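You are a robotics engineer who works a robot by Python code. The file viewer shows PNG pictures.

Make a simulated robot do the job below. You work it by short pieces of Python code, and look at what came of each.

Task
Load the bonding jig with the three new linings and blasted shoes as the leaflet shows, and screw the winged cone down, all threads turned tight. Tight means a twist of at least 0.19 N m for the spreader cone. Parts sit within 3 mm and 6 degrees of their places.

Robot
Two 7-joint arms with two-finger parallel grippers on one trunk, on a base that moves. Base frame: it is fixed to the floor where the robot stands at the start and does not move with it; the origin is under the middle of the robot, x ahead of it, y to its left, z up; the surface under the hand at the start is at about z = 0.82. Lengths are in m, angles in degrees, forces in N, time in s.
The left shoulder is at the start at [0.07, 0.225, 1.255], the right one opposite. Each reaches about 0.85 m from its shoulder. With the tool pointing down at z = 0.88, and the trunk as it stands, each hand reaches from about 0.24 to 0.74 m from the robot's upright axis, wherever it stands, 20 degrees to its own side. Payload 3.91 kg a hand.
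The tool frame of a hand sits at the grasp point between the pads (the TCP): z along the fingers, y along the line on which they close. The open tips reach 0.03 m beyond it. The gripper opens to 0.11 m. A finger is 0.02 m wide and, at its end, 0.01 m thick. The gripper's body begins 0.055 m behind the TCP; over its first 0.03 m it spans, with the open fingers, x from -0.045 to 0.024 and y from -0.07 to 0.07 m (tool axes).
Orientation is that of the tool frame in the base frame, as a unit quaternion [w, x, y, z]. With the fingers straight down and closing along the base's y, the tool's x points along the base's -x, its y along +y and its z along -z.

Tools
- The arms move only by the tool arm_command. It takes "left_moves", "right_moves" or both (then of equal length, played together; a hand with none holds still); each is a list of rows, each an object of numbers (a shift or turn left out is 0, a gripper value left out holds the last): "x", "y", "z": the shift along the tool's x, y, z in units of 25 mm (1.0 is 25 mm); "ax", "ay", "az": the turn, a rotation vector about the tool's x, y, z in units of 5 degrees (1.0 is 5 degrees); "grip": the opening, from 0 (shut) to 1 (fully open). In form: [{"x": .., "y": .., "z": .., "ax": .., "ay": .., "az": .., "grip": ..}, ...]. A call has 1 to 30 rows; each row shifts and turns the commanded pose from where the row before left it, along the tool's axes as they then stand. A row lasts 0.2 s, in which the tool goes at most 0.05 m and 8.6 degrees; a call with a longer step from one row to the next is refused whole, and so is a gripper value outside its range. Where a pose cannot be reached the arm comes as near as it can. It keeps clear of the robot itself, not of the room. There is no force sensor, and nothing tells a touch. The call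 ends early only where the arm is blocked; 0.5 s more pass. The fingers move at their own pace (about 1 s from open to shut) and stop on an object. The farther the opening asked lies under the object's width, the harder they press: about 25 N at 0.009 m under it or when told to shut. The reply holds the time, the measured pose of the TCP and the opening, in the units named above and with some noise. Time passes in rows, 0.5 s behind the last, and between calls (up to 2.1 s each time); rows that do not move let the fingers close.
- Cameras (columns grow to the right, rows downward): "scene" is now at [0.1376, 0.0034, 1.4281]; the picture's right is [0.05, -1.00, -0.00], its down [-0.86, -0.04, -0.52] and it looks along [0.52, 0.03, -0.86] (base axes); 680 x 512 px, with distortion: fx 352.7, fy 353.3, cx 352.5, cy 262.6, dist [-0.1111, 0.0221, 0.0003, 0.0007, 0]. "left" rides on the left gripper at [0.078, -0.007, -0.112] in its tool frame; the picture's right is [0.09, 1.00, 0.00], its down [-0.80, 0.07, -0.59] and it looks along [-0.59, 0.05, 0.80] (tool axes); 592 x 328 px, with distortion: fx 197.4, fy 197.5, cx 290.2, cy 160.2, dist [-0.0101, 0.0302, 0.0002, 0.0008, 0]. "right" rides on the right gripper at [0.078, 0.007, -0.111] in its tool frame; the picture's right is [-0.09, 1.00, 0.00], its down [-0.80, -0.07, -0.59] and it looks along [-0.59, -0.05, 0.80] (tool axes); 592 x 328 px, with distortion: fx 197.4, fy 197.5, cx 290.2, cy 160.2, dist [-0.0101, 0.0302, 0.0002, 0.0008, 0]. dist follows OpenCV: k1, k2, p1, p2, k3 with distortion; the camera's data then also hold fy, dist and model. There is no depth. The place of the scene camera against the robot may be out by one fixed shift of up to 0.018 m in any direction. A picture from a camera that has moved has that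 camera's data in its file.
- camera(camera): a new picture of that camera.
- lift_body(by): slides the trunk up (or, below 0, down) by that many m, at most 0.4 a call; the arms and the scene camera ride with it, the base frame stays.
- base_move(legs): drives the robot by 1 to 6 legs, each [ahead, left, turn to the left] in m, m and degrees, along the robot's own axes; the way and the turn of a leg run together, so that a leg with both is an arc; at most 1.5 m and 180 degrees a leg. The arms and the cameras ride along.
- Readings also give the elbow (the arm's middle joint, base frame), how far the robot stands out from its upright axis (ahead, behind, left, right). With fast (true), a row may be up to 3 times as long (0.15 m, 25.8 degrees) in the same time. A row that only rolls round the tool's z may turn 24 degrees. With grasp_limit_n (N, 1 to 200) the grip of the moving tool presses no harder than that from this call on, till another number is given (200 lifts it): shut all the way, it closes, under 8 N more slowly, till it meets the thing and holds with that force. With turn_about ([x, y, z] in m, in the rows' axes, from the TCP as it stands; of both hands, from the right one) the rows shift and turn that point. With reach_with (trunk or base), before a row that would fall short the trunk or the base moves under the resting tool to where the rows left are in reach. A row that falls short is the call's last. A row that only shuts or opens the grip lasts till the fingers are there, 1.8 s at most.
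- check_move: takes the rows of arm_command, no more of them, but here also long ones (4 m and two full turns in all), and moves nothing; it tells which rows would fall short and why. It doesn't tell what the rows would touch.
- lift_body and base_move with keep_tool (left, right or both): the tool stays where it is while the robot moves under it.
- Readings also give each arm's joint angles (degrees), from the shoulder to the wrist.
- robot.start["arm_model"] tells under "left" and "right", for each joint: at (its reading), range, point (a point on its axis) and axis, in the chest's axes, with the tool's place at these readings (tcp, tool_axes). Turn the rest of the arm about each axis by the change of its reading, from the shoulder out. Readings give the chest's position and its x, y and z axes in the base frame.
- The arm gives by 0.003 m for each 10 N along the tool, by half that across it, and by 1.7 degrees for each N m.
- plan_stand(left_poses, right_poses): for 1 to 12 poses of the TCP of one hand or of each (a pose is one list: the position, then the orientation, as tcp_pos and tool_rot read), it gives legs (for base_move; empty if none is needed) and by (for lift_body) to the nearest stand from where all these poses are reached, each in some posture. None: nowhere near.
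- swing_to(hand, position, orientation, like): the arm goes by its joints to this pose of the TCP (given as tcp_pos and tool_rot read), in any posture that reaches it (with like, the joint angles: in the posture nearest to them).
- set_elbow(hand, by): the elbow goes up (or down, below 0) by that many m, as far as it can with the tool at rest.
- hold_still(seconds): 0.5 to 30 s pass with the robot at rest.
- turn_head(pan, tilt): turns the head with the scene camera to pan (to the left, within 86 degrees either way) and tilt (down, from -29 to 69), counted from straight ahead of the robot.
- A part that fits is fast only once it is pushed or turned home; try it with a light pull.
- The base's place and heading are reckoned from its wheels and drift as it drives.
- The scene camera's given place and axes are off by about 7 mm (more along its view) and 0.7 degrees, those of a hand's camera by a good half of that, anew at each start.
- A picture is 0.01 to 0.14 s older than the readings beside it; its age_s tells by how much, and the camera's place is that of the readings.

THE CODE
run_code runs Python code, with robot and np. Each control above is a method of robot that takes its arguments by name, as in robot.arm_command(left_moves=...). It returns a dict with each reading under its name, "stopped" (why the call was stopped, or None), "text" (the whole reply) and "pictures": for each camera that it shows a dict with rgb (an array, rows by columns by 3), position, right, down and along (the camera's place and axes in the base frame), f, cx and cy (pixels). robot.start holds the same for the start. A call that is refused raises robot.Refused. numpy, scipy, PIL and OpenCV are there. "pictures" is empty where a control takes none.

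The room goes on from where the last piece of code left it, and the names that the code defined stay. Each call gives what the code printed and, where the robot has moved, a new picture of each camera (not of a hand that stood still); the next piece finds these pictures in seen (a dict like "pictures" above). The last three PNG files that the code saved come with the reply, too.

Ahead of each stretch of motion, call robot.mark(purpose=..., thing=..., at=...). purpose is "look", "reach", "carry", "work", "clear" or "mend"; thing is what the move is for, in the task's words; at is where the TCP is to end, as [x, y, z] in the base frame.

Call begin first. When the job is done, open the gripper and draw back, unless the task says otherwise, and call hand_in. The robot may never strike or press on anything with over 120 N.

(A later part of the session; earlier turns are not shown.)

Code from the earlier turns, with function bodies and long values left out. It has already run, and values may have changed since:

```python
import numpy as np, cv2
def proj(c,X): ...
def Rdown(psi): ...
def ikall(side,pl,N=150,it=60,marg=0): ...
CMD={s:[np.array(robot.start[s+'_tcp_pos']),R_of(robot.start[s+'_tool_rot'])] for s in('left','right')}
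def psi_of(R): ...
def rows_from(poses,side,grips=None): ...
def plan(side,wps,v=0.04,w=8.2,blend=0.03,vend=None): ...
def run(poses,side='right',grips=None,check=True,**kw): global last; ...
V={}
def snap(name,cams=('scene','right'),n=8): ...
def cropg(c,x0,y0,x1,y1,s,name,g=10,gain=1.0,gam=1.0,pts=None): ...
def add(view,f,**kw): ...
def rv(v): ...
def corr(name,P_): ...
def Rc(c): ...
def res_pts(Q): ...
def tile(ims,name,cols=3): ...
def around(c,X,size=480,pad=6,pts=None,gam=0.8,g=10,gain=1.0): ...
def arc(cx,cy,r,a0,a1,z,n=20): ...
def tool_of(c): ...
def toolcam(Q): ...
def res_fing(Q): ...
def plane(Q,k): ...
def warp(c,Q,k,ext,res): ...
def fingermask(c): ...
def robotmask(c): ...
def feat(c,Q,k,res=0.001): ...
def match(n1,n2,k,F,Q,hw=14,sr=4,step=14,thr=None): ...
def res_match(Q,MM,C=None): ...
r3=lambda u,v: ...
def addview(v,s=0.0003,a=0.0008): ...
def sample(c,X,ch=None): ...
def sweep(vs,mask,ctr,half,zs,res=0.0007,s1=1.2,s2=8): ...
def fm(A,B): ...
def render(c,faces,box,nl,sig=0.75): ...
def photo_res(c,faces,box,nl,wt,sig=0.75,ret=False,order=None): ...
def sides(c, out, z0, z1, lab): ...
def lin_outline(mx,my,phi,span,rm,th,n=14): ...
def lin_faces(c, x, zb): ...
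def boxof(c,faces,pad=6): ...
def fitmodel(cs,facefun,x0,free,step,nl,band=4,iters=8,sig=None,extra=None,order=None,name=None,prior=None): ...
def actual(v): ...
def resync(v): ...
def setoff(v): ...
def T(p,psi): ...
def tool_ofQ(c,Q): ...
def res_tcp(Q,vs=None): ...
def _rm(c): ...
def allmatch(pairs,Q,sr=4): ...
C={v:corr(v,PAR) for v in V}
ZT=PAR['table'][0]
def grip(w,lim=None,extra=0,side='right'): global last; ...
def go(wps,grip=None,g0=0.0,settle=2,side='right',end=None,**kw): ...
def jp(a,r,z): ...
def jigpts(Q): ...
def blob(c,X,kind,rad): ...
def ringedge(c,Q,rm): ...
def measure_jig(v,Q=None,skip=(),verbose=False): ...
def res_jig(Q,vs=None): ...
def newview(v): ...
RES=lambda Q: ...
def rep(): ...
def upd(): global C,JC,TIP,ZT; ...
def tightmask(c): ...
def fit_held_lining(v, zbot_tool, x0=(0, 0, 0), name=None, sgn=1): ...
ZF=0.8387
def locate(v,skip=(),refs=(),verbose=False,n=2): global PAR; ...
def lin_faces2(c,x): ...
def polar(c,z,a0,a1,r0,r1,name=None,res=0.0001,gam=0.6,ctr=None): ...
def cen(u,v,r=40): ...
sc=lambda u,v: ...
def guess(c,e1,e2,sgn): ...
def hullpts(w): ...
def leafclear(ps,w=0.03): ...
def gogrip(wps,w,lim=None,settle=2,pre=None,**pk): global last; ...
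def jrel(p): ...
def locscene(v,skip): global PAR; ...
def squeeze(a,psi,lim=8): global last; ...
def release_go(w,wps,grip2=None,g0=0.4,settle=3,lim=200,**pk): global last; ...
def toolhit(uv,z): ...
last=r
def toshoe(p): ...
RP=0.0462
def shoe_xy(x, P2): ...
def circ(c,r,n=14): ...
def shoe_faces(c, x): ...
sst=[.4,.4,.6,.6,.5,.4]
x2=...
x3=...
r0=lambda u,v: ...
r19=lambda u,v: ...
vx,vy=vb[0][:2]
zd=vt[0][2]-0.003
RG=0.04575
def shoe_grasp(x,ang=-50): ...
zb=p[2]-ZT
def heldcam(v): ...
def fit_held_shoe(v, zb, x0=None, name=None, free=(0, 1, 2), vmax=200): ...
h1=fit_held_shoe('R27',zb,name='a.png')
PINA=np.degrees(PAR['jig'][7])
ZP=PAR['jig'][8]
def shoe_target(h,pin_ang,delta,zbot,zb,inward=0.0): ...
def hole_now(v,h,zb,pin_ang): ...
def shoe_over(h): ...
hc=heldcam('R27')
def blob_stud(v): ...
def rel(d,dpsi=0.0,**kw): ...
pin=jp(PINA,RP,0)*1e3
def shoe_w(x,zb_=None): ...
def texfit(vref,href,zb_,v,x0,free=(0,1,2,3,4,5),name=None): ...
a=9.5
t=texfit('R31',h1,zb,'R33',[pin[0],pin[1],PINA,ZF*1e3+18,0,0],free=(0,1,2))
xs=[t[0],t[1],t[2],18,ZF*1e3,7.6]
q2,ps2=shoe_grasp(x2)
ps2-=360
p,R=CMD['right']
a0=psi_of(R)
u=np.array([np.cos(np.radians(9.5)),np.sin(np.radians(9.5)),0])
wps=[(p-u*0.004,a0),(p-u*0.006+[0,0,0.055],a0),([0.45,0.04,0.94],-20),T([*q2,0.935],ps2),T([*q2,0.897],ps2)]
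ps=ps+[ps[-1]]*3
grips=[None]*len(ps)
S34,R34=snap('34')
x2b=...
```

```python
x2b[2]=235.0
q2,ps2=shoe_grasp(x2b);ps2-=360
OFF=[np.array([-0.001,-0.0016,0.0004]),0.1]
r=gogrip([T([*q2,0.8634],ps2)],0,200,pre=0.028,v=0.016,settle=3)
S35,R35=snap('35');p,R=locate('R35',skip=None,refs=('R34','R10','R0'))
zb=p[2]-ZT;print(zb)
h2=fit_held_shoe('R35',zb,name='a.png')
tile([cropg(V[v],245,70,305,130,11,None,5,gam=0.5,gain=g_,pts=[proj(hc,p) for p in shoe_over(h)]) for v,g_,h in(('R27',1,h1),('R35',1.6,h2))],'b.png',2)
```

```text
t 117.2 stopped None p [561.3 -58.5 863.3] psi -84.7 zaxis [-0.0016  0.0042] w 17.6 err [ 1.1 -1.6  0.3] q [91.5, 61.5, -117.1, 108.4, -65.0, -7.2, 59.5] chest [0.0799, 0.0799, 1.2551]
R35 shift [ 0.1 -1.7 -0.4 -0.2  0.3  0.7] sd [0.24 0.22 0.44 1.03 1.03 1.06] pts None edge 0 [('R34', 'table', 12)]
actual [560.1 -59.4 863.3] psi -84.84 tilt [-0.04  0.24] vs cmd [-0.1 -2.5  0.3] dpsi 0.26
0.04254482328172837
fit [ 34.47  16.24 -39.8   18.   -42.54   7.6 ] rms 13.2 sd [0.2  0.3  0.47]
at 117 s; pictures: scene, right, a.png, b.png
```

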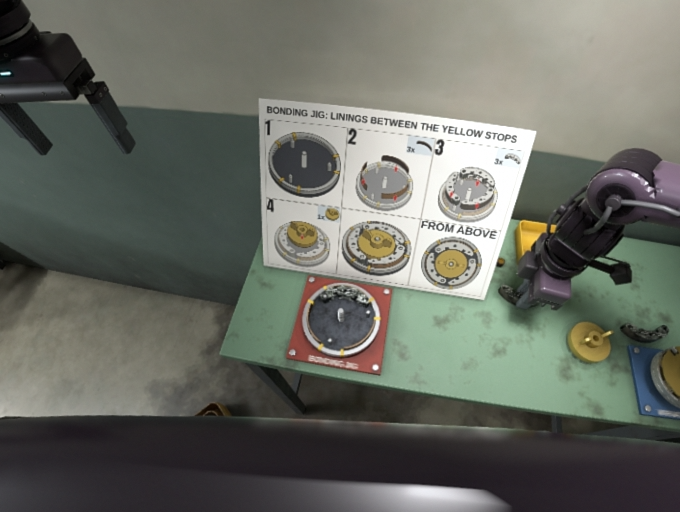

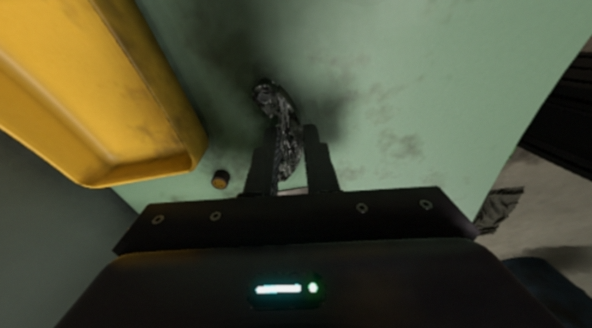

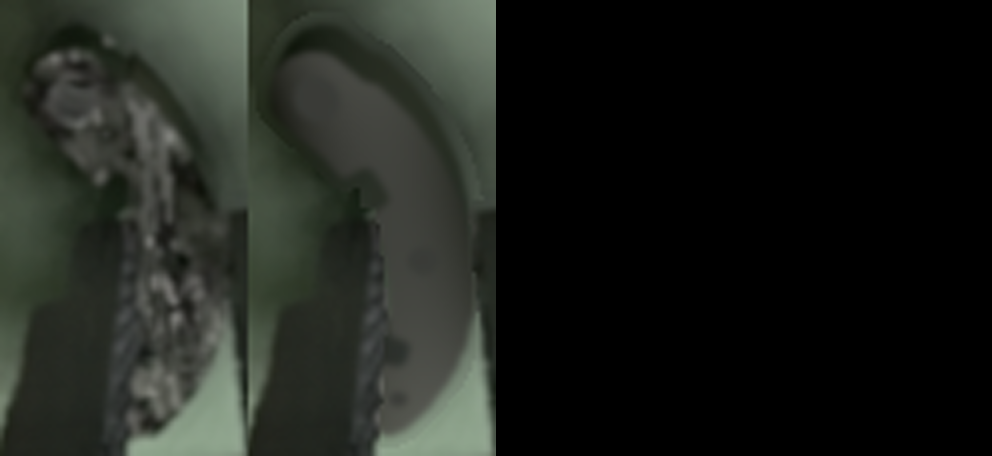

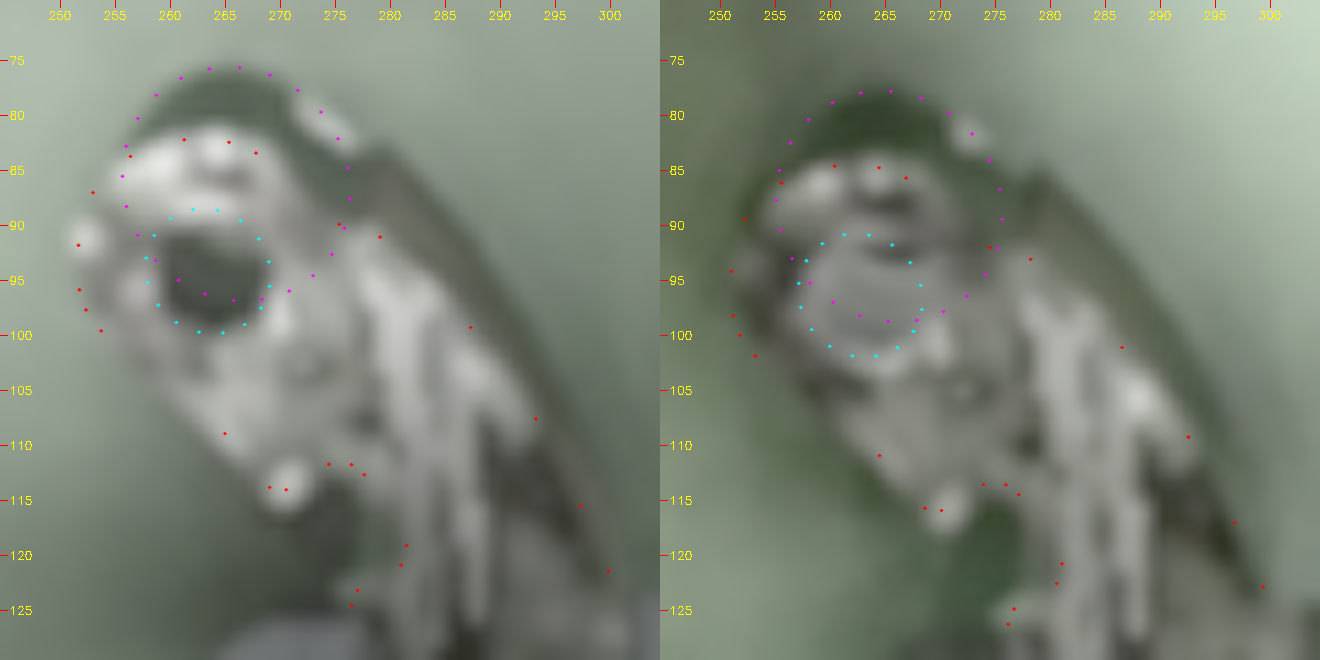

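```python
def held_tex(v,zb,x0=None,refs=('R27','R31')):
    C['H']=heldcam(v);out=[]
    for ref in refs:
        x=[35.2,15.8,-40.3,18-zb*1e3,0,0] if x0 is None else [x0[0],x0[1],x0[2],18-zb*1e3,0,0]
        out.append(texfit(ref,h1,None,'H',x,free=(0,1,2)))
    t=np.mean(out,0);return np.array([t[0],t[1],t[2],18,-zb*1e3,7.6])
h2=held_tex('R35',zb);print(h2)
PA2=PINA+240
tg,psi=shoe_target(h2,PA2,3,ZP+0.006,zb);psi-=360;print(tg,psi)
OFF=[np.array([0.0012,-0.002,0.001]),0.05]
p,R=CMD['right'];a0=psi_of(R)
wps=[(p+[-0.005,0,0.075],a0),([0.45,0.03,0.945],-55),T(tg+[0,0,0.035],psi),T(tg,psi)]
print(leafclear(plan('right',wps,blend=0.03),0.018))
robot.mark(purpose='carry',thing='second shoe',at=[tg[0],tg[1],0.888])
r=go(wps,blend=0.03,v=0.034,settle=4)
S36,R36=snap('36');p,R=locate('R36',verbose=True,skip=('p300','st292','st203','p180','st168','p60','st52'),refs=('R12','R17','S2'))
h2b=held_tex('R36',zb,h2,refs=('R31',))
hole_now('R36',h2,zb,PA2)
cropg(R36,130,20,380,200,5,'b.png',gam=0.6,pts=proj(C['R36'],jp(PA2,RP,ZP)))
```

```text
tex [ 34.55  15.73 -40.39 -24.54   0.     0.  ] ncc 0.80
tex [ 34.49  15.63 -40.65 -24.54   0.     0.  ] ncc 0.85
[ 34.52113984  15.6823086  -40.51857332  18.         -42.54482328   7.6       ]
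[0.38582258 0.19121167 0.90377353] -22.435879949826756
0.022660773814188868
t 121.4 stopped None p [383.9 191.3 900.8] psi -22.1 zaxis [ 0.0039 -0.0008] w 17.6 err [-0.7 -1.9 -2. ] q [95.2, 10.4, -111.9, 113.4, -68.9, -3.7, 53.1] chest [0.0794, 0.0828, 1.2521]
st326 (array([244.1,  50.9]), np.float64(40.9), array([ 0.71, -0.48]))
st85 (array([188. , 148.7]), np.float64(41.7), array([-0.08, -0.12]))
stud (array([236.4, 143.7]), np.float64(52.2), array([0.04, 0.04]))
bfl None
bnr (array([345.6, 128.9]), np.float64(72.4), array([ 0.95, -0.4 ]))
R36 shift [ 1.3 -0.3 -0.8 -0.  -0.5 -0.8] sd [0.1  0.11 0.16 0.83 0.99 0.59] pts ['st326', 'st85', 'stud', 'bnr'] edge 35 [('R12', 'table', 11), ('R17', 'table', 10), ('S2', 'table', 8), ('R12', 'leaf', 3), ('S2', 'leaf', 9)]
actual [385.3 191.7 901.8] psi -22.24 tilt [ 0.15 -0.06] vs cmd [ 0.7 -1.5 -1. ] dpsi 0.25
tex [ 34.44  15.65 -40.51 -24.54   0.     0.  ] ncc 0.87
hole bottom vs pin top: dx -0.41 dy 0.59 dz 4.15 | radial -0.71 tang -0.06 | swing-in 2.8
at 121 s; pictures: scene, right, b.png
```

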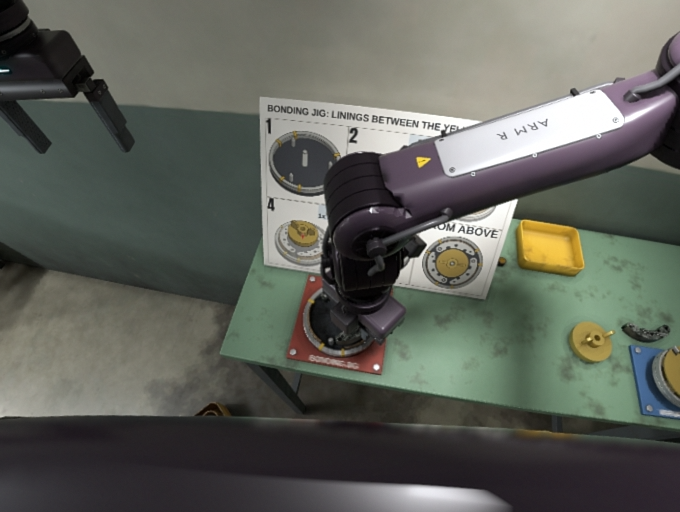

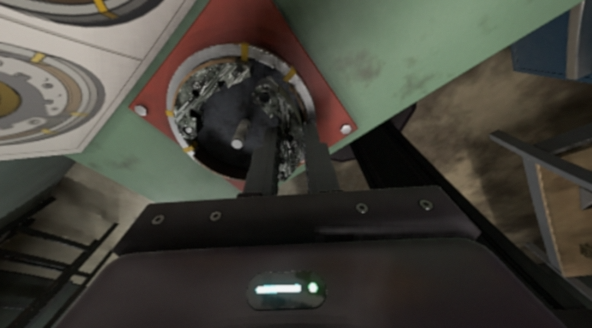

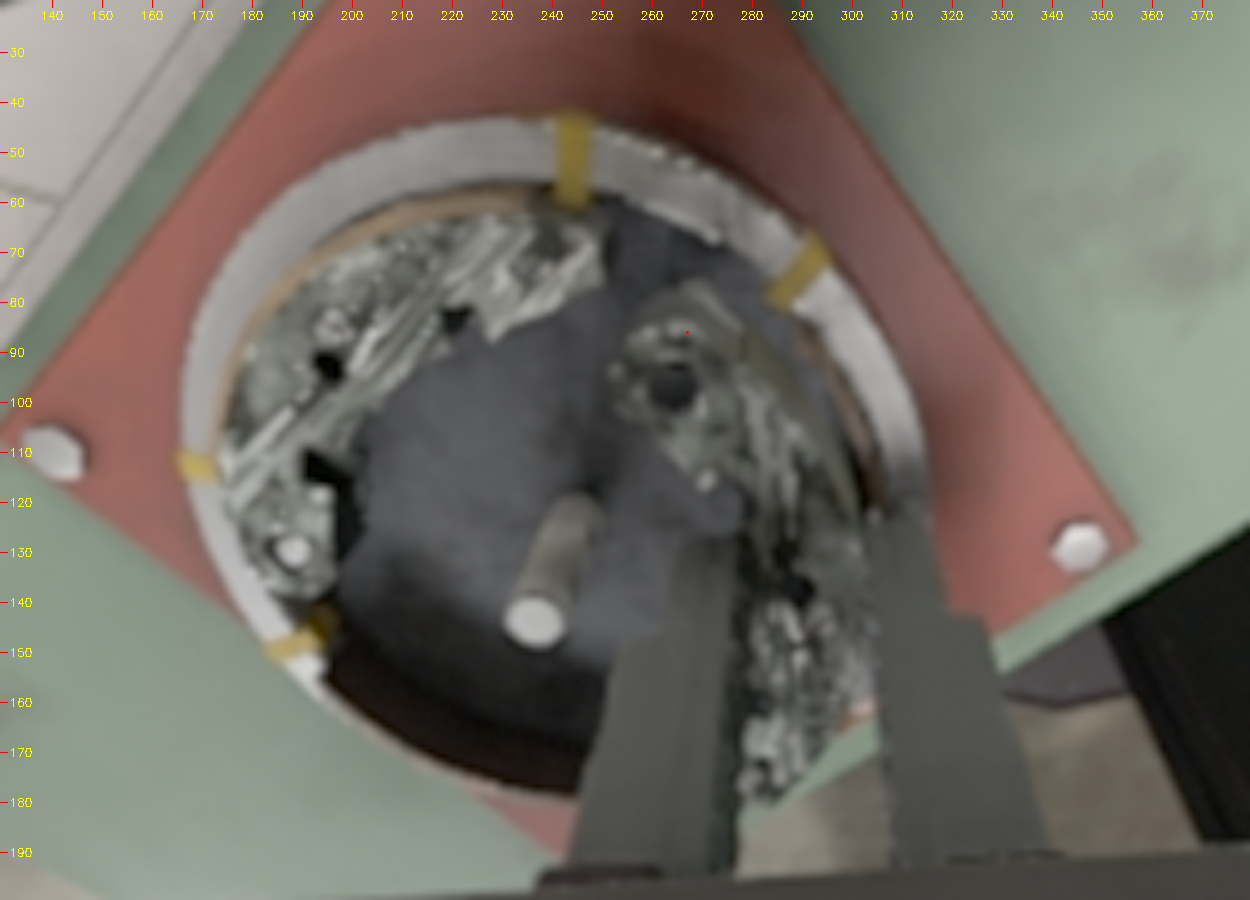

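```python
p,R=CMD['right']
r=go([(p+np.array([0.2,-0.5,-2.5])/1e3,psi_of(R)),(p+np.array([0.2,-0.5,-9])/1e3,psi_of(R))],v=0.002,blend=0.0005,settle=2)
SK2=('p300','st292','st203','p180','st168','p60','st52')
S37,R37=snap('37');p,R=locate('R37',skip=SK2,refs=('R12','R36','S2'))
h2b=held_tex('R37',zb,h2,refs=('R31',))
d=hole_now('R37',h2,zb,PA2)
tile([cropg(V[v],245,65,315,135,9,None,5,gam=0.5,gain=1.6,pts=[proj(hc,p) for p in shoe_over(h2)]) for v in('R36','R37')],'a.png',2)
```

```text
t 123.1 stopped None p [385.3 191.4 893. ] psi -22.1 zaxis [ 0.0039 -0.0008] w 17.6 err [ 0.5 -1.3 -0.8] q [94.4, 10.3, -112.7, 112.8, -68.2, -4.7, 52.5] chest [0.0795, 0.0829, 1.2521]
R37 shift [ 1.8  0.2  0.7 -0.6 -0.1 -0.9] sd [0.1  0.11 0.16 0.84 0.98 0.66] pts ['st326', 'st85', 'stud', 'bfl', 'bnr'] edge 36 [('R12', 'table', 11), ('R36', 'table', 9), ('S2', 'table', 9), ('S2', 'leaf', 6)]
actual [385.5 190.8 894.2] psi -22.21 tilt [ 0.21 -0.  ] vs cmd [ 0.7 -1.9  0.4] dpsi 0.28
tex [ 34.44  15.65 -40.51 -24.54   0.     0.  ] ncc 0.89
hole bottom vs pin top: dx -0.20 dy -0.30 dz -3.47 | radial 0.16 tang -0.32 | swing-in 2.8
at 123 s; pictures: scene, right, a.png
```

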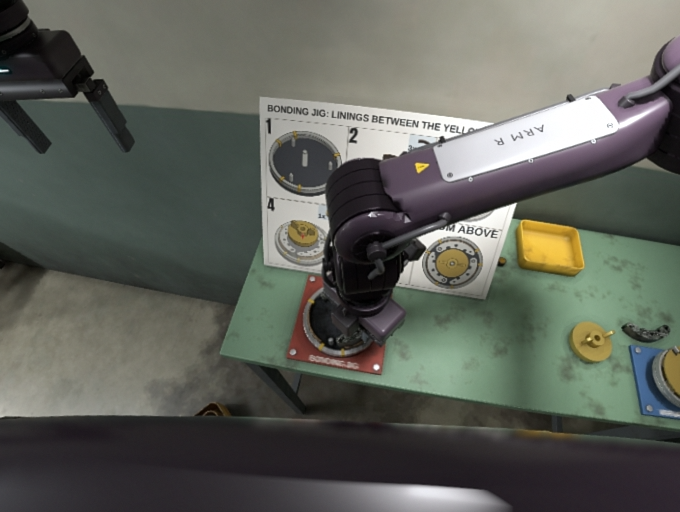

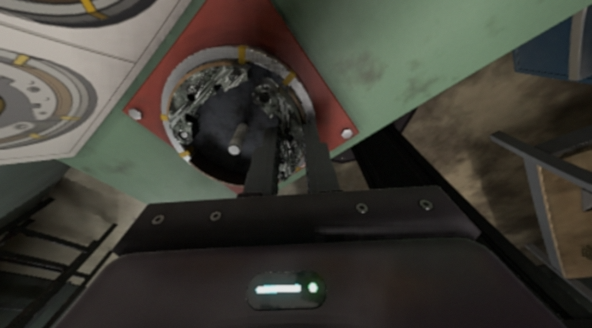

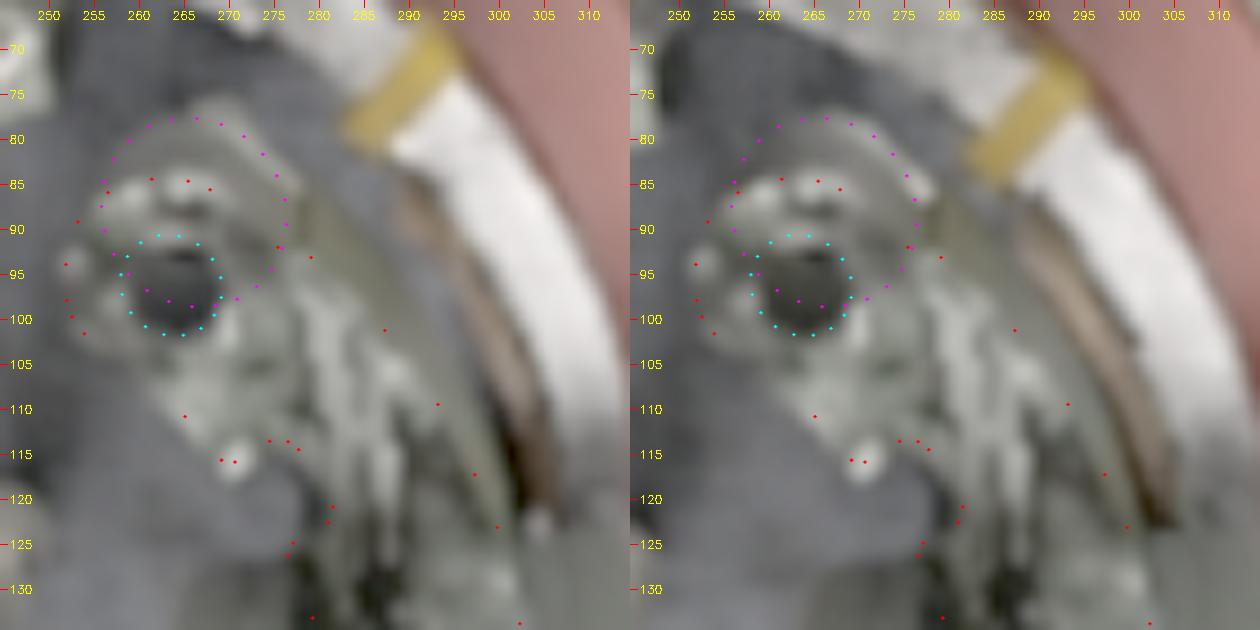

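```python
setoff('R37');OFF[0][2]=0.0005
zb_rel=0.8880-zb
def ST(h,pa,dl,z,turn): 
    p,psi=shoe_target(h,pa,dl,z,zb);return T(p,psi+turn)
r=go([ST(h2,PA2,2.8,zb_rel+0.001,-360),ST(h2,PA2,1.5,zb_rel,-360),ST(h2,PA2,0,zb_rel,-360)],v=0.0025,w=1.5,blend=0.001,settle=2)
S38,R38=snap('38',n=4);p,R=locate('R38',skip=SK2,refs=('R12','R37'));d=hole_now('R38',h2,zb,PA2)
robot.mark(purpose='clear',thing='second shoe',at=[float(v) for v in p])
r=grip(0.026)
S39,R39=snap('39');p,R=locate('R39',skip=SK2,refs=('R12','R37'));print(jrel(p))
pin=jp(PA2,RP,0)*1e3;print(pin,PA2)
t=texfit('R38',h2,zb,'R39',[pin[0],pin[1],PA2-2,ZF*1e3+18,0,0],free=(0,1,2))
t=texfit('R38',h2,zb,'R39',t,free=(0,1,2,3))
xs=[t[0],t[1],t[2],18,ZF*1e3,7.6]
tile([cropg(V['R38'],240,60,330,190,7,None,10,gam=0.5,gain=1.5),cropg(V['R39'],240,60,330,190,7,None,10,gam=0.5,gain=1.5,pts=[proj(C['R39'],p) for p in shoe_w(xs)])],'a.png',2)
```

```text
actual [385.5 190.8 894.2] psi -22.21 tilt [ 0.21 -0.  ] vs cmd [ 0.7 -1.9  0.4] dpsi 0.28
t 124.6 stopped None p [384.9 188.7 887.2] psi -19.5 zaxis [0.0007 0.0039] w 17.6 err [-0.4 -2.5 -0.3] q [93.3, 10.5, -113.9, 112.2, -67.0, -5.9, 49.0] chest [0.0783, 0.0834, 1.2561]
R38 shift [ 0.9  0.  -0.3  0.2 -0.3  0.3] sd [0.1  0.1  0.17 0.92 1.   0.84] pts ['st326', 'st85', 'stud', 'bnr'] edge 35 [('R12', 'table', 12), ('R37', 'table', 9)]
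actual [385.9 189.  887.3] psi -19.55 tilt [0.02 0.09] vs cmd [ 0.6 -2.2 -0.2] dpsi 0.16
hole bottom vs pin top: dx -0.06 dy -0.26 dz -10.49 | radial 0.19 tang -0.18 | swing-in 0.1
t 125.4 stopped None p [385.4 188.8 885.9] psi -19.5 zaxis [0.0003 0.002 ] w 26.0 err [ 0.1 -2.4 -1.6] q [93.2, 10.4, -114.0, 112.0, -67.0, -5.8, 48.9] chest [0.0782, 0.0831, 1.2561]
R39 shift [ 1.1 -0.1  0.1 -0.3 -0.6  0. ] sd [0.1  0.12 0.19 0.93 1.03 0.85] pts ['st326', 'st85'] edge 35 [('R12', 'table', 12), ('R37', 'table', 9)]
actual [386.2 188.8 886.7] psi -19.57 tilt [-0.04  0.02] vs cmd [ 0.9 -2.4 -0.8] dpsi 0.14
r 46.07 ang 251.75
[423.71586029 192.53197704   0.        ] 300.04554672998086
tex [423.97 192.75 300.36 856.7    0.     0.  ] ncc 0.80
tex [424.24 192.6  300.38 857.36   0.     0.  ] ncc 0.80
at 125 s; pictures: scene, right, a.png
```

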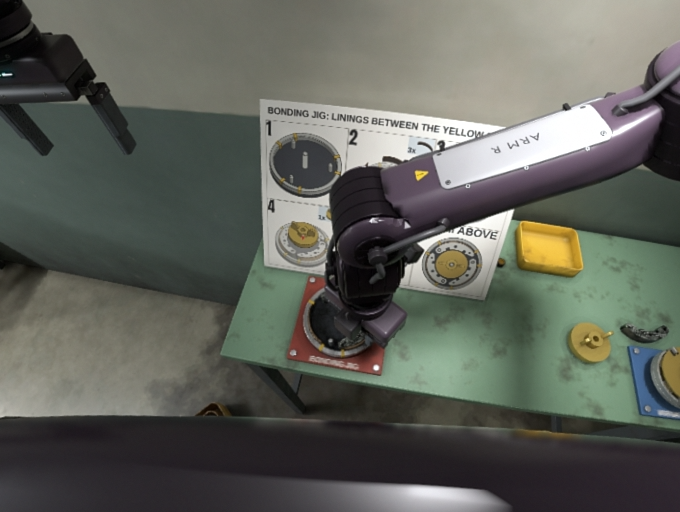

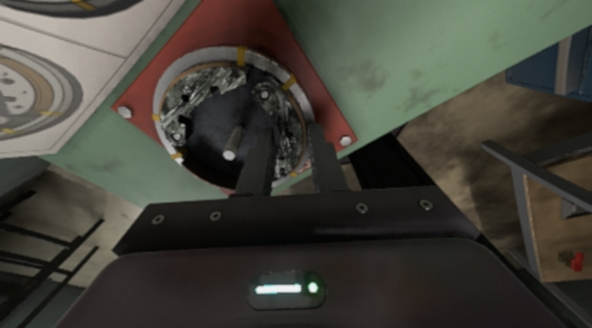

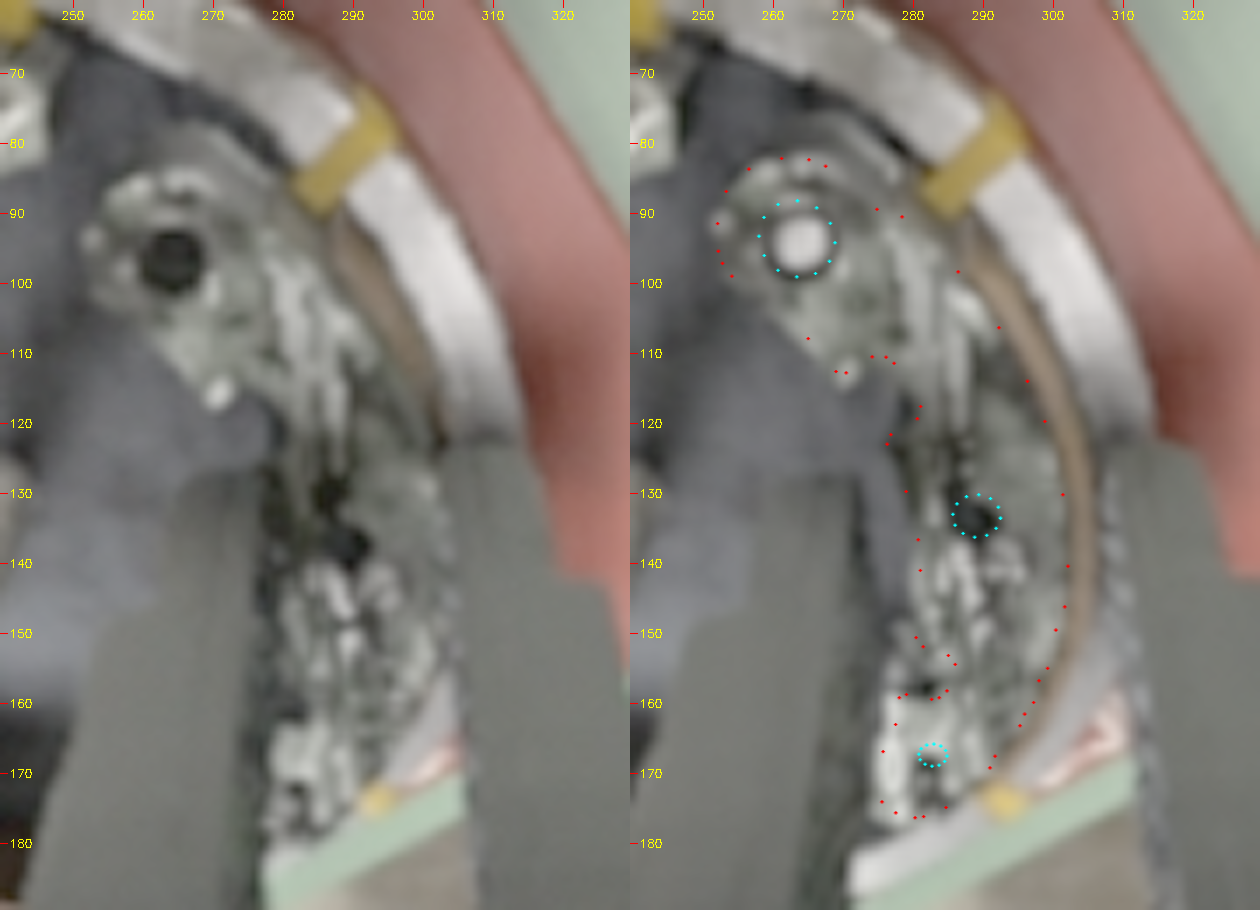

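```python
x3=np.r_[x3[:3],18,ZT*1e3,7.6]
q3,ps3=shoe_grasp(x3);ps3-=360;print(q3,ps3)
PA3=PINA+120
p,R=CMD['right'];a0=psi_of(R)
for ang,dl in((-50,2),(-47,1.5)):
    h=[46.2*np.sin(np.radians(-ang)),RG*1e3-46.2*np.cos(np.radians(ang)),-90-ang]
    tg,psi=shoe_target(h,PA3,dl,ZP+0.006,zb);psi-=360
    P_=[(p+[0,0,0.06],a0),([*q3,0.95],ps3),([*q3,0.864],ps3),([*q3,0.95],ps3),([0.46,0.0,0.95],-110),(tg+[0,0,0.04],psi),(tg,psi),(tg-[0,0,0.016],psi)]
    rows=rows_from([(np.array(a,float),Rdown(b)) for a,b in P_],'right')
    print(tg,psi,robot.check_move(right_moves=rows)['text'])
print(last['text'])
ch=np.array(last['chest position']);Rb=rv([0,0,np.radians(19.6)])
Q,E,ps_,mg=ikall('right',Rb.T@(tg-ch),N=300);a=np.where(Q[:,0]>50)[0];a=a[np.argsort(E[a,2])]
for i in a[::max(1,len(a)//14)]: print(np.round(Q[i,:6]),np.round(E[i,2]+ch[2],3),'psi0',round(ps_[i]+Q[i,6]+19.6,1),round(mg[i]))
```

```text
[ 0.57525463 -0.29411359] -78.27039315831092
[0.37236204 0.26694069 0.90377353] -141.95445327001914 every row is in reach
[0.3702271  0.2655552  0.90377353] -138.45445327001914 every row is in reach
t: 125.4
left_tcp_pos: [0.378, 0.5657, 1.1588]
left_tool_rot: [0.001, -0.17, 0.985, 0.0]
left_width: 0.1101
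left_joint angles: [155.1, 51.6, -146.2, 103.2, -83.9, 33.8, 124.6]
left_elbow: [0.0789, 0.5618, 1.4246]
right_tcp_pos: [0.3854, 0.1888, 0.8859]
right_tool_rot: [-0.001, 0.986, -0.169, 0.0]
right_width: 0.026
right_joint angles: [93.2, 10.4, -114.0, 112.0, -67.0, -5.8, 48.9]
right_elbow: [0.5101, -0.0469, 1.263]
right joints allow a turn about the tool's z of: [130.0, -240.0]
trunk travel left (down, up): [-0.75, 0.19]
robot x, y, heading: [0.0772, 0.0792, 19.7]
stands out: [0.5, 0.265, 0.536, 0.329]
chest position: [0.0782, 0.0831, 1.2561]
chest axes: [[0.9422, 0.335, -0.0038], [-0.335, 0.9422, -0.0015], [0.0031, 0.0027, 1.0]]
head pan, tilt: [2.8, 58.7]
[ 79.   1. -97.  95. -84. -11.] 1.2 psi0 24.3 0
[ 80.   1. -97.  95. -84. -11.] 1.202 psi0 24.4 0
[ 81.   1. -98.  96. -83. -10.] 1.207 psi0 24.7 1
[ 82.   0. -99.  96. -82.  -9.] 1.211 psi0 25.0 2
[ 82.   0. -99.  96. -81.  -9.] 1.213 psi0 25.2 3
[  84.    0. -101.   96.  -80.   -7.] 1.221 psi0 25.8 4
[  85.   -0. -102.   97.  -79.   -7.] 1.225 psi0 26.1 5
[  87.   -1. -104.   97.  -76.   -5.] 1.237 psi0 27.1 8
[  88.   -1. -105.   97.  -75.   -3.] 1.243 psi0 27.6 9
[  91.   -2. -108.   98.  -72.   -1.] 1.256 psi0 28.8 12
[  93.   -3. -110.   99.  -69.    1.] 1.269 psi0 30.1 15
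[  99.   -5. -115.  100.  -63.    5.] 1.294 psi0 33.0 18
[ 102.   -6. -118.  100.  -59.    7.] 1.31 psi0 34.9 17
[ 106.   -8. -121.  101.  -54.   10.] 1.328 psi0 37.5 15
[ 116.  -15. -130.  103.  -40.   16.] 1.372 psi0 45.2 8
[ 126.  -23. -137.  104.  -24.   20.] 1.404 psi0 54.1 0
[ 126.  -23. -137.  104.  -24.   20.] 1.404 psi0 54.1 0
at 125 s; pictures: scene
```

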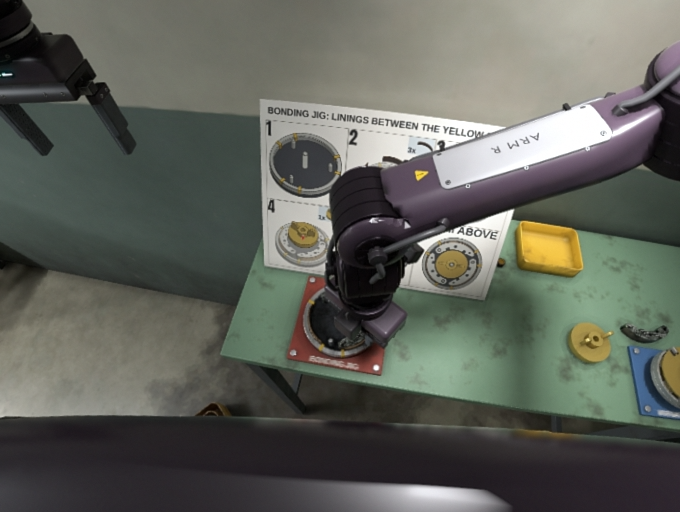

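```python
q3,ps3=shoe_grasp(x3,-48);ps3-=360;print(q3,ps3)
OFF=[np.array([0.0,-0.0012,0.0005]),0.1]
p,R=CMD['right'];a0=psi_of(R)
wps=[(p+[0,0,0.055],a0),([0.47,0.0,0.945],-45),T([*q3,0.95],ps3),T([*q3,0.915],ps3)]
print(leafclear(plan('right',wps,blend=0.03)))
robot.mark(purpose='reach',thing='third shoe',at=[*q3,0.864])
r=go(wps,blend=0.03,v=0.042,settle=3)
S40,R40=snap('40');locate('R40',skip=None,refs=('R0','R19','R20','R10'))
x3b=fitmodel([C['R40']],shoe_faces,x3,[0,1,2],sst,4,band=3,order=[2,2,2,0],name='a.png',extra=tightmask)
t=texfit('R27',h1,None,'R40',[x3b[0],x3b[1],x3b[2],ZT*1e3+18,0,0],free=(0,1,2))
pts=[arc(vx,vy,0.05,0,360,zd,90),arc(vx,vy,0.05,0,360,zd-0.02,90)]
cropg(R40,220,0,470,200,5,'b.png',gam=0.6,pts=[proj(C['R40'],p_) for p_ in pts])
cropg(S40,290,270,400,370,10,'c.png',gam=0.7)
```

```text
[ 0.57560651 -0.29567124] -76.27039315831092
0.07645910659548923
t 130.1 stopped None p [ 577.  -295.1  913.1] psi -76.4 zaxis [0.0037 0.0047] w 26.0 err [ 1.4 -0.6 -1.4] q [102.9, 94.7, -116.3, 98.3, -76.5, -2.8, 9.4] chest [0.0787, 0.0795, 1.2544]
R40 shift [ 0.4 -0.4 -1.1 -0.7  0.1 -0.3] sd [0.37 0.36 0.45 1.07 0.99 1.  ] pts None edge 0 [('R19', 'table', 4), ('R20', 'table', 4)]
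actual [ 576.7 -295.7  913.7] psi -76.35 tilt [0.2  0.38] vs cmd [ 1.1 -1.2 -0.8] dpsi 0.02
fit [ 598.64 -325.5   241.5    18.    820.75    7.6 ] rms 19.8 sd [0.26 0.17 0.33]
tex [ 599.   -325.09  243.12  838.75    0.      0.  ] ncc 0.69
at 130 s; pictures: scene, right, a.png, b.png, c.png
```

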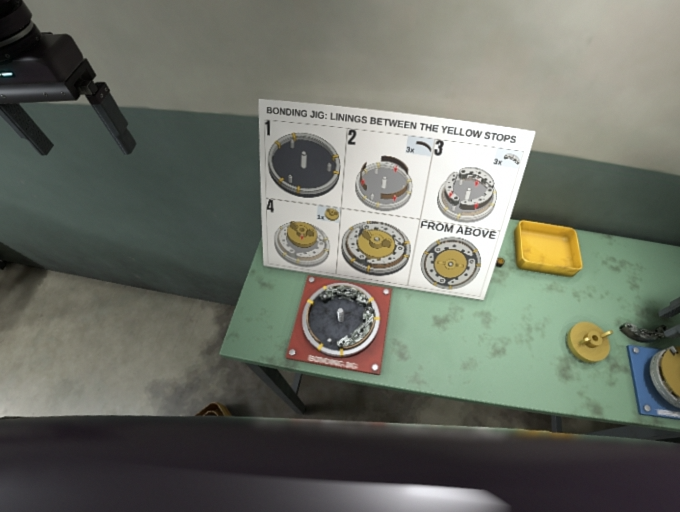

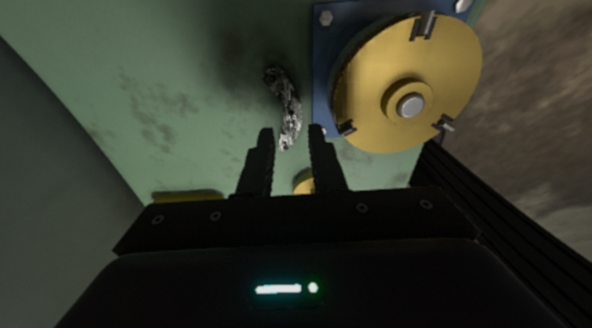

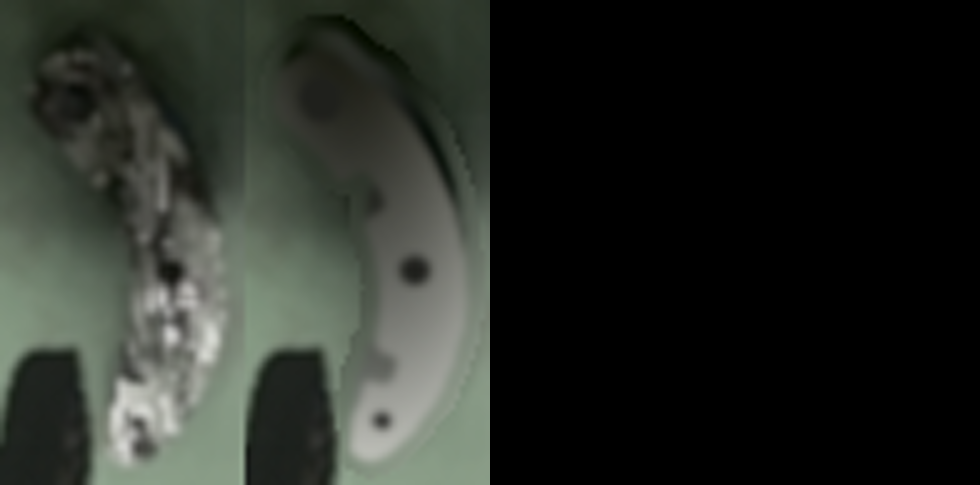

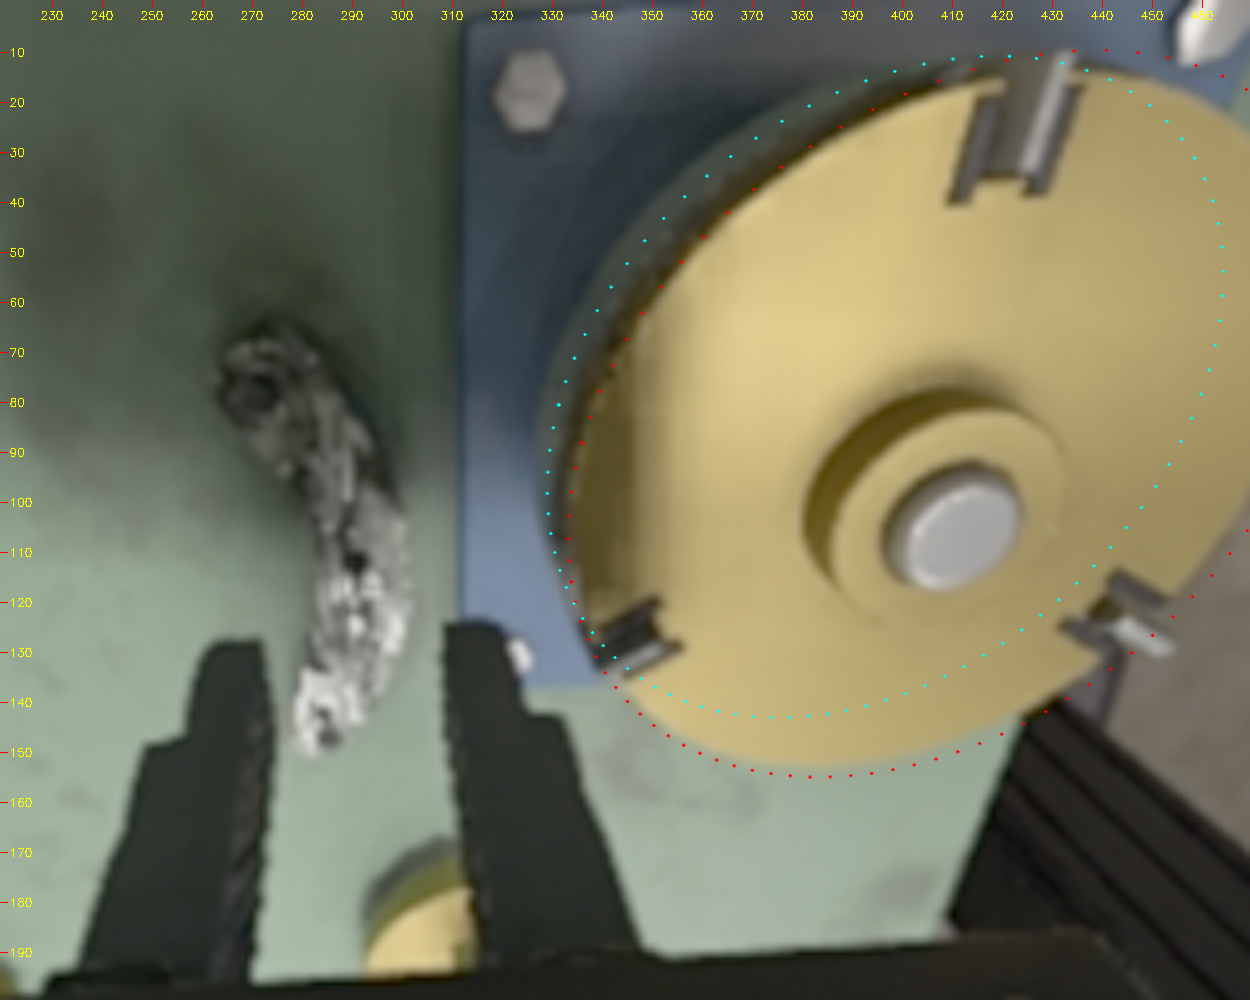

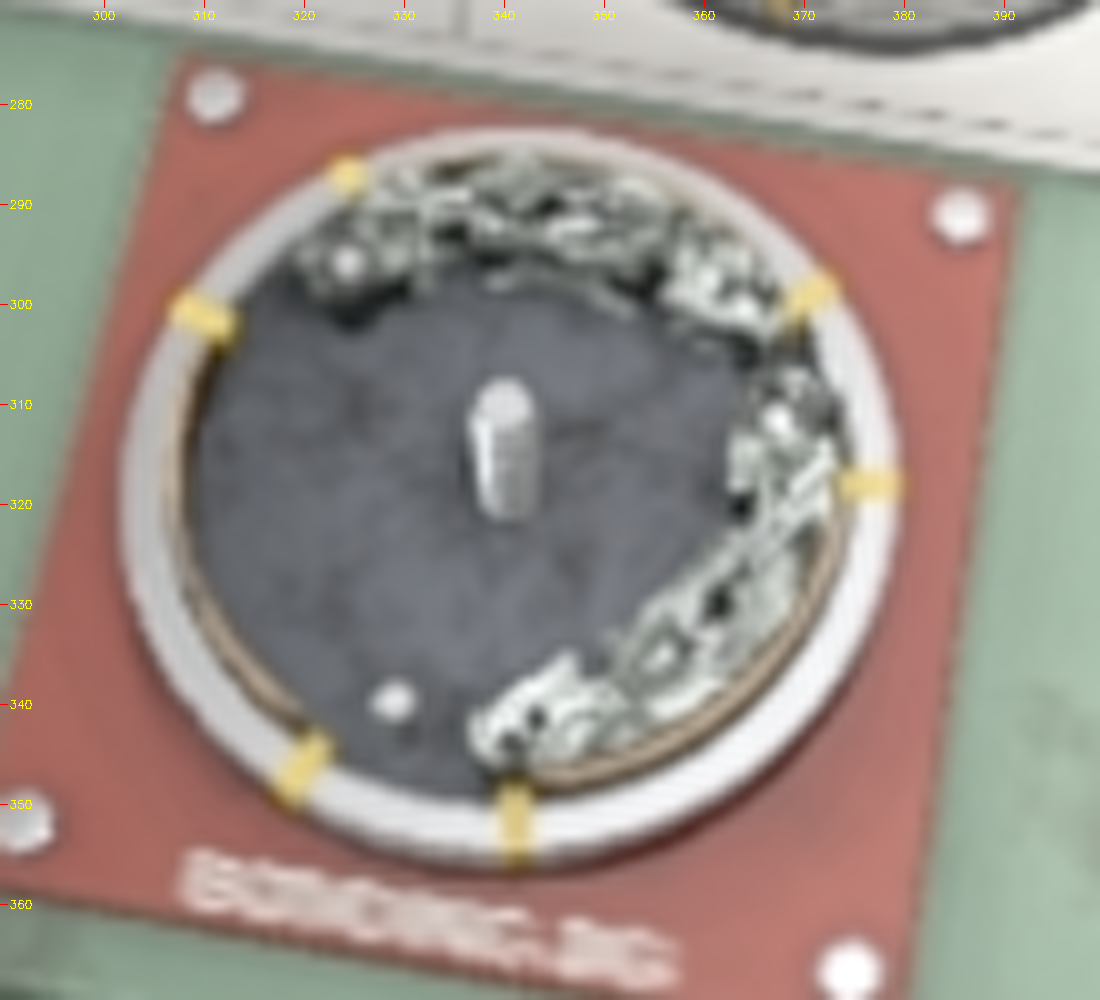

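```python
q3,ps3=shoe_grasp([598.8,-325.3,242.2],-48);ps3-=360
OFF=[np.array([0.0008,-0.0012,-0.0002]),0.05]
r=gogrip([T([*q3,0.8634],ps3)],0,200,v=0.014,settle=3)
S41,R41=snap('41');p,R=locate('R41',skip=None,refs=('R40','R20','R19'))
zb=p[2]-ZT;print(zb)
h3=held_tex('R41',zb,[34.3,14.8,-42],refs=('R27','R31','R35x') [:2]);print(h3)
tile([cropg(V[v],245,70,305,130,11,None,5,gam=0.5,gain=g_,pts=[proj(hc,p_) for p_ in shoe_over(h)]) for v,g_,h in(('R27',1,h1),('R41',1.6,h3))],'b.png',2)
```

```text
t 132.3 stopped None p [ 576.1 -296.   862.8] psi -75.9 zaxis [-0.0023  0.0068] w 17.8 err [ 0.9 -1.5 -0.8] q [96.5, 90.9, -120.9, 95.1, -65.6, -2.0, 9.2] chest [0.0787, 0.0794, 1.2544]
R41 shift [ 0.8  0.4  0.7 -0.   0.  -0.2] sd [0.33 0.33 0.38 1.04 1.01 1.02] pts None edge 0 [('R40', 'table', 15), ('R20', 'table', 4), ('R19', 'table', 4)]
actual [ 575.9 -295.2  863.2] psi -75.87 tilt [-0.08  0.45] vs cmd [ 0.7 -0.8 -0.4] dpsi -0.02
0.04247854174166055
tex [ 34.63  15.18 -41.14 -24.48   0.     0.  ] ncc 0.71
tex [ 34.59  15.14 -41.34 -24.48   0.     0.  ] ncc 0.80
[ 34.61403782  15.1578018  -41.23744469  18.         -42.47854174   7.6       ]
at 132 s; pictures: scene, right, b.png
```

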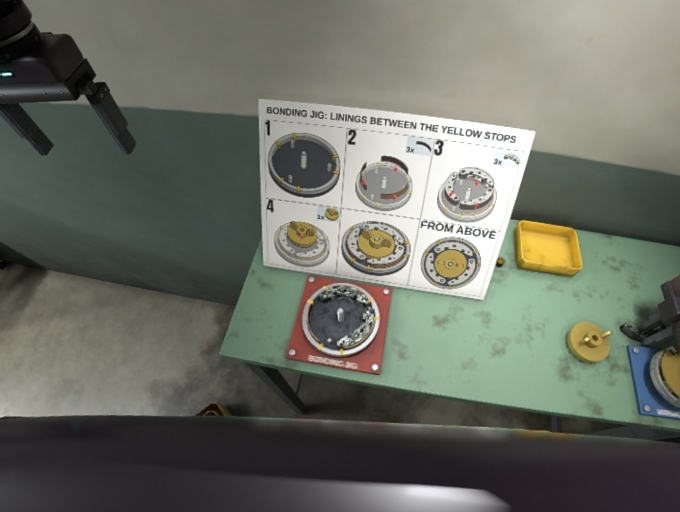

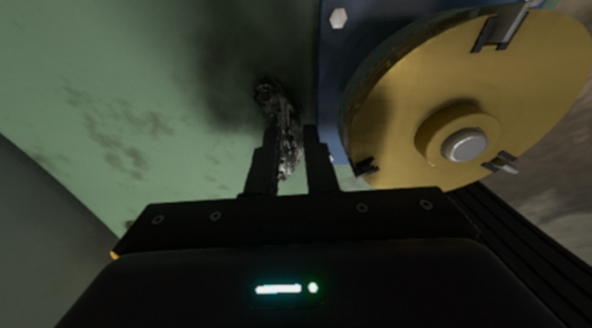

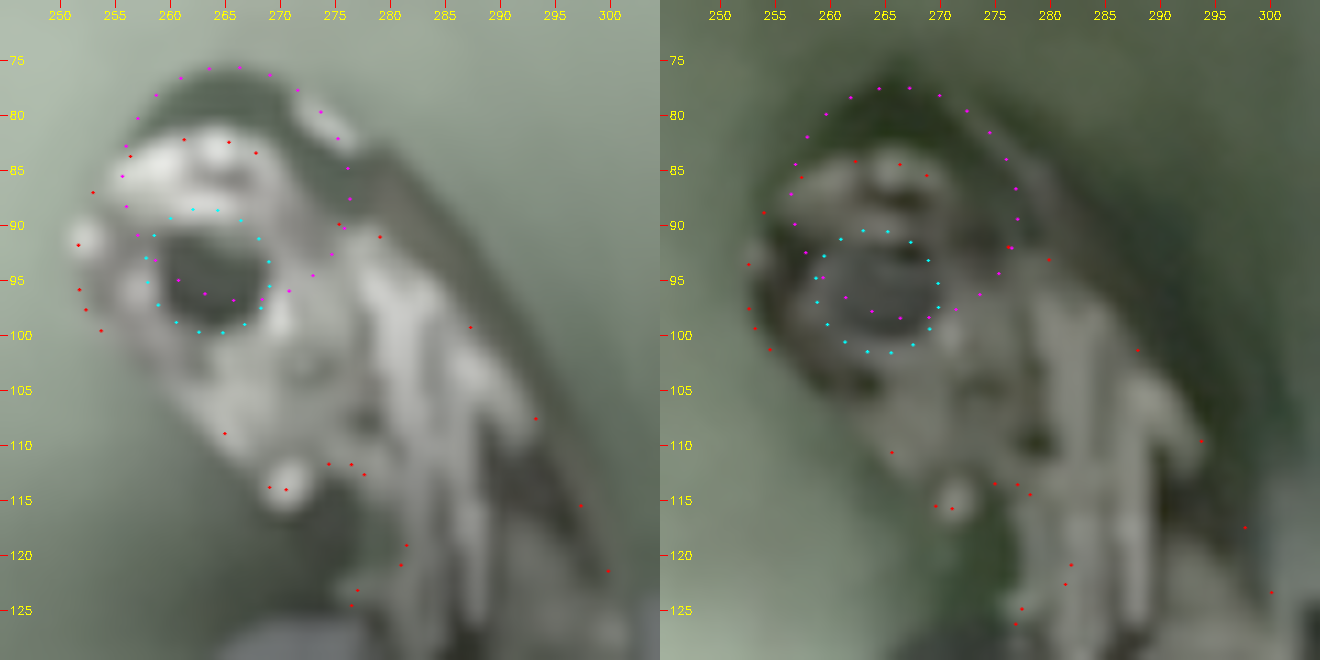

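```python
tg,psi=shoe_target(h3,PA3,2.2,ZP+0.007,zb);psi-=360;print(tg,psi)
OFF=[np.array([0.0012,-0.0018,0.0]),0.1]
p,R=CMD['right'];a0=psi_of(R)
wps=[(p+[0.004,0.002,0.092],a0),([0.45,0.02,0.955],-110),T(tg+[0,0,0.042],psi),T(tg,psi)]
print(leafclear(plan('right',wps,blend=0.025),0.018))
robot.mark(purpose='carry',thing='third shoe',at=[tg[0],tg[1],0.888])
r=go(wps,blend=0.025,v=0.038,settle=4)
SK3=('p180','st168','st85','p60','st52','st292','p300')
S42,R42=snap('42');p,R=locate('R42',verbose=True,skip=SK3,refs=('R21','R24','S2','R2','R6'))
h3b=held_tex('R42',zb,h3,refs=('R31','R37x')[:1])
hole_now('R42',h3,zb,PA3)
cropg(R42,130,20,380,200,5,'b.png',gam=0.6,pts=proj(C['R42'],jp(PA3,RP,ZP)))
cropg(S42,290,270,400,370,10,'c.png',gam=0.7)
```

```text
[0.37169649 0.2660755  0.90470725] -140.9170085831476
0.08255689984954956
t 138.7 stopped None p [432.9  76.7 950.8] psi -117.2 zaxis [-0.0055  0.0013] w 17.7 err [  62.4 -191.2   46.1] q [-66.6, 146.5, 56.1, 130.4, -62.0, 2.2, 138.4] chest [0.0783, 0.0824, 1.2551]
st203 (array([401.2, 150.9]), np.float64(53.7), array([0.27, 0.63]))
bnl (array([428.7, 173.5]), np.float64(74.2), array([-1.01, -0.01]))
bnr (array([381.5, 110.3]), np.float64(77.8), array([ 0.09, -0.13]))
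bfr (array([296.8, 172.4]), np.float64(92.8), array([-0.03, -0.46]))
R42 shift [-1.1  1.   1.  -0.   0.5  0.1] sd [0.19 0.13 0.16 0.89 0.95 0.7 ] pts ['st203', 'bnl', 'bnr', 'bfr'] edge 25 [('S2', 'table', 12), ('R2', 'table', 14), ('S2', 'leaf', 9), ('R2', 'leaf', 36)]
actual [432.2  77.3 951.6] psi -117.21 tilt [-0.23  0.17] vs cmd [  61.7 -190.5   46.8] dpsi 23.81
tex [ 34.67  15.03 -41.56 -24.48   0.     0.  ] ncc 0.78
hole bottom vs pin top: dx 75.35 dy -192.75 dz 53.75 | radial -75.19 tang 192.81 | swing-in -21.5
at 139 s; pictures: scene, right, b.png, c.png
```

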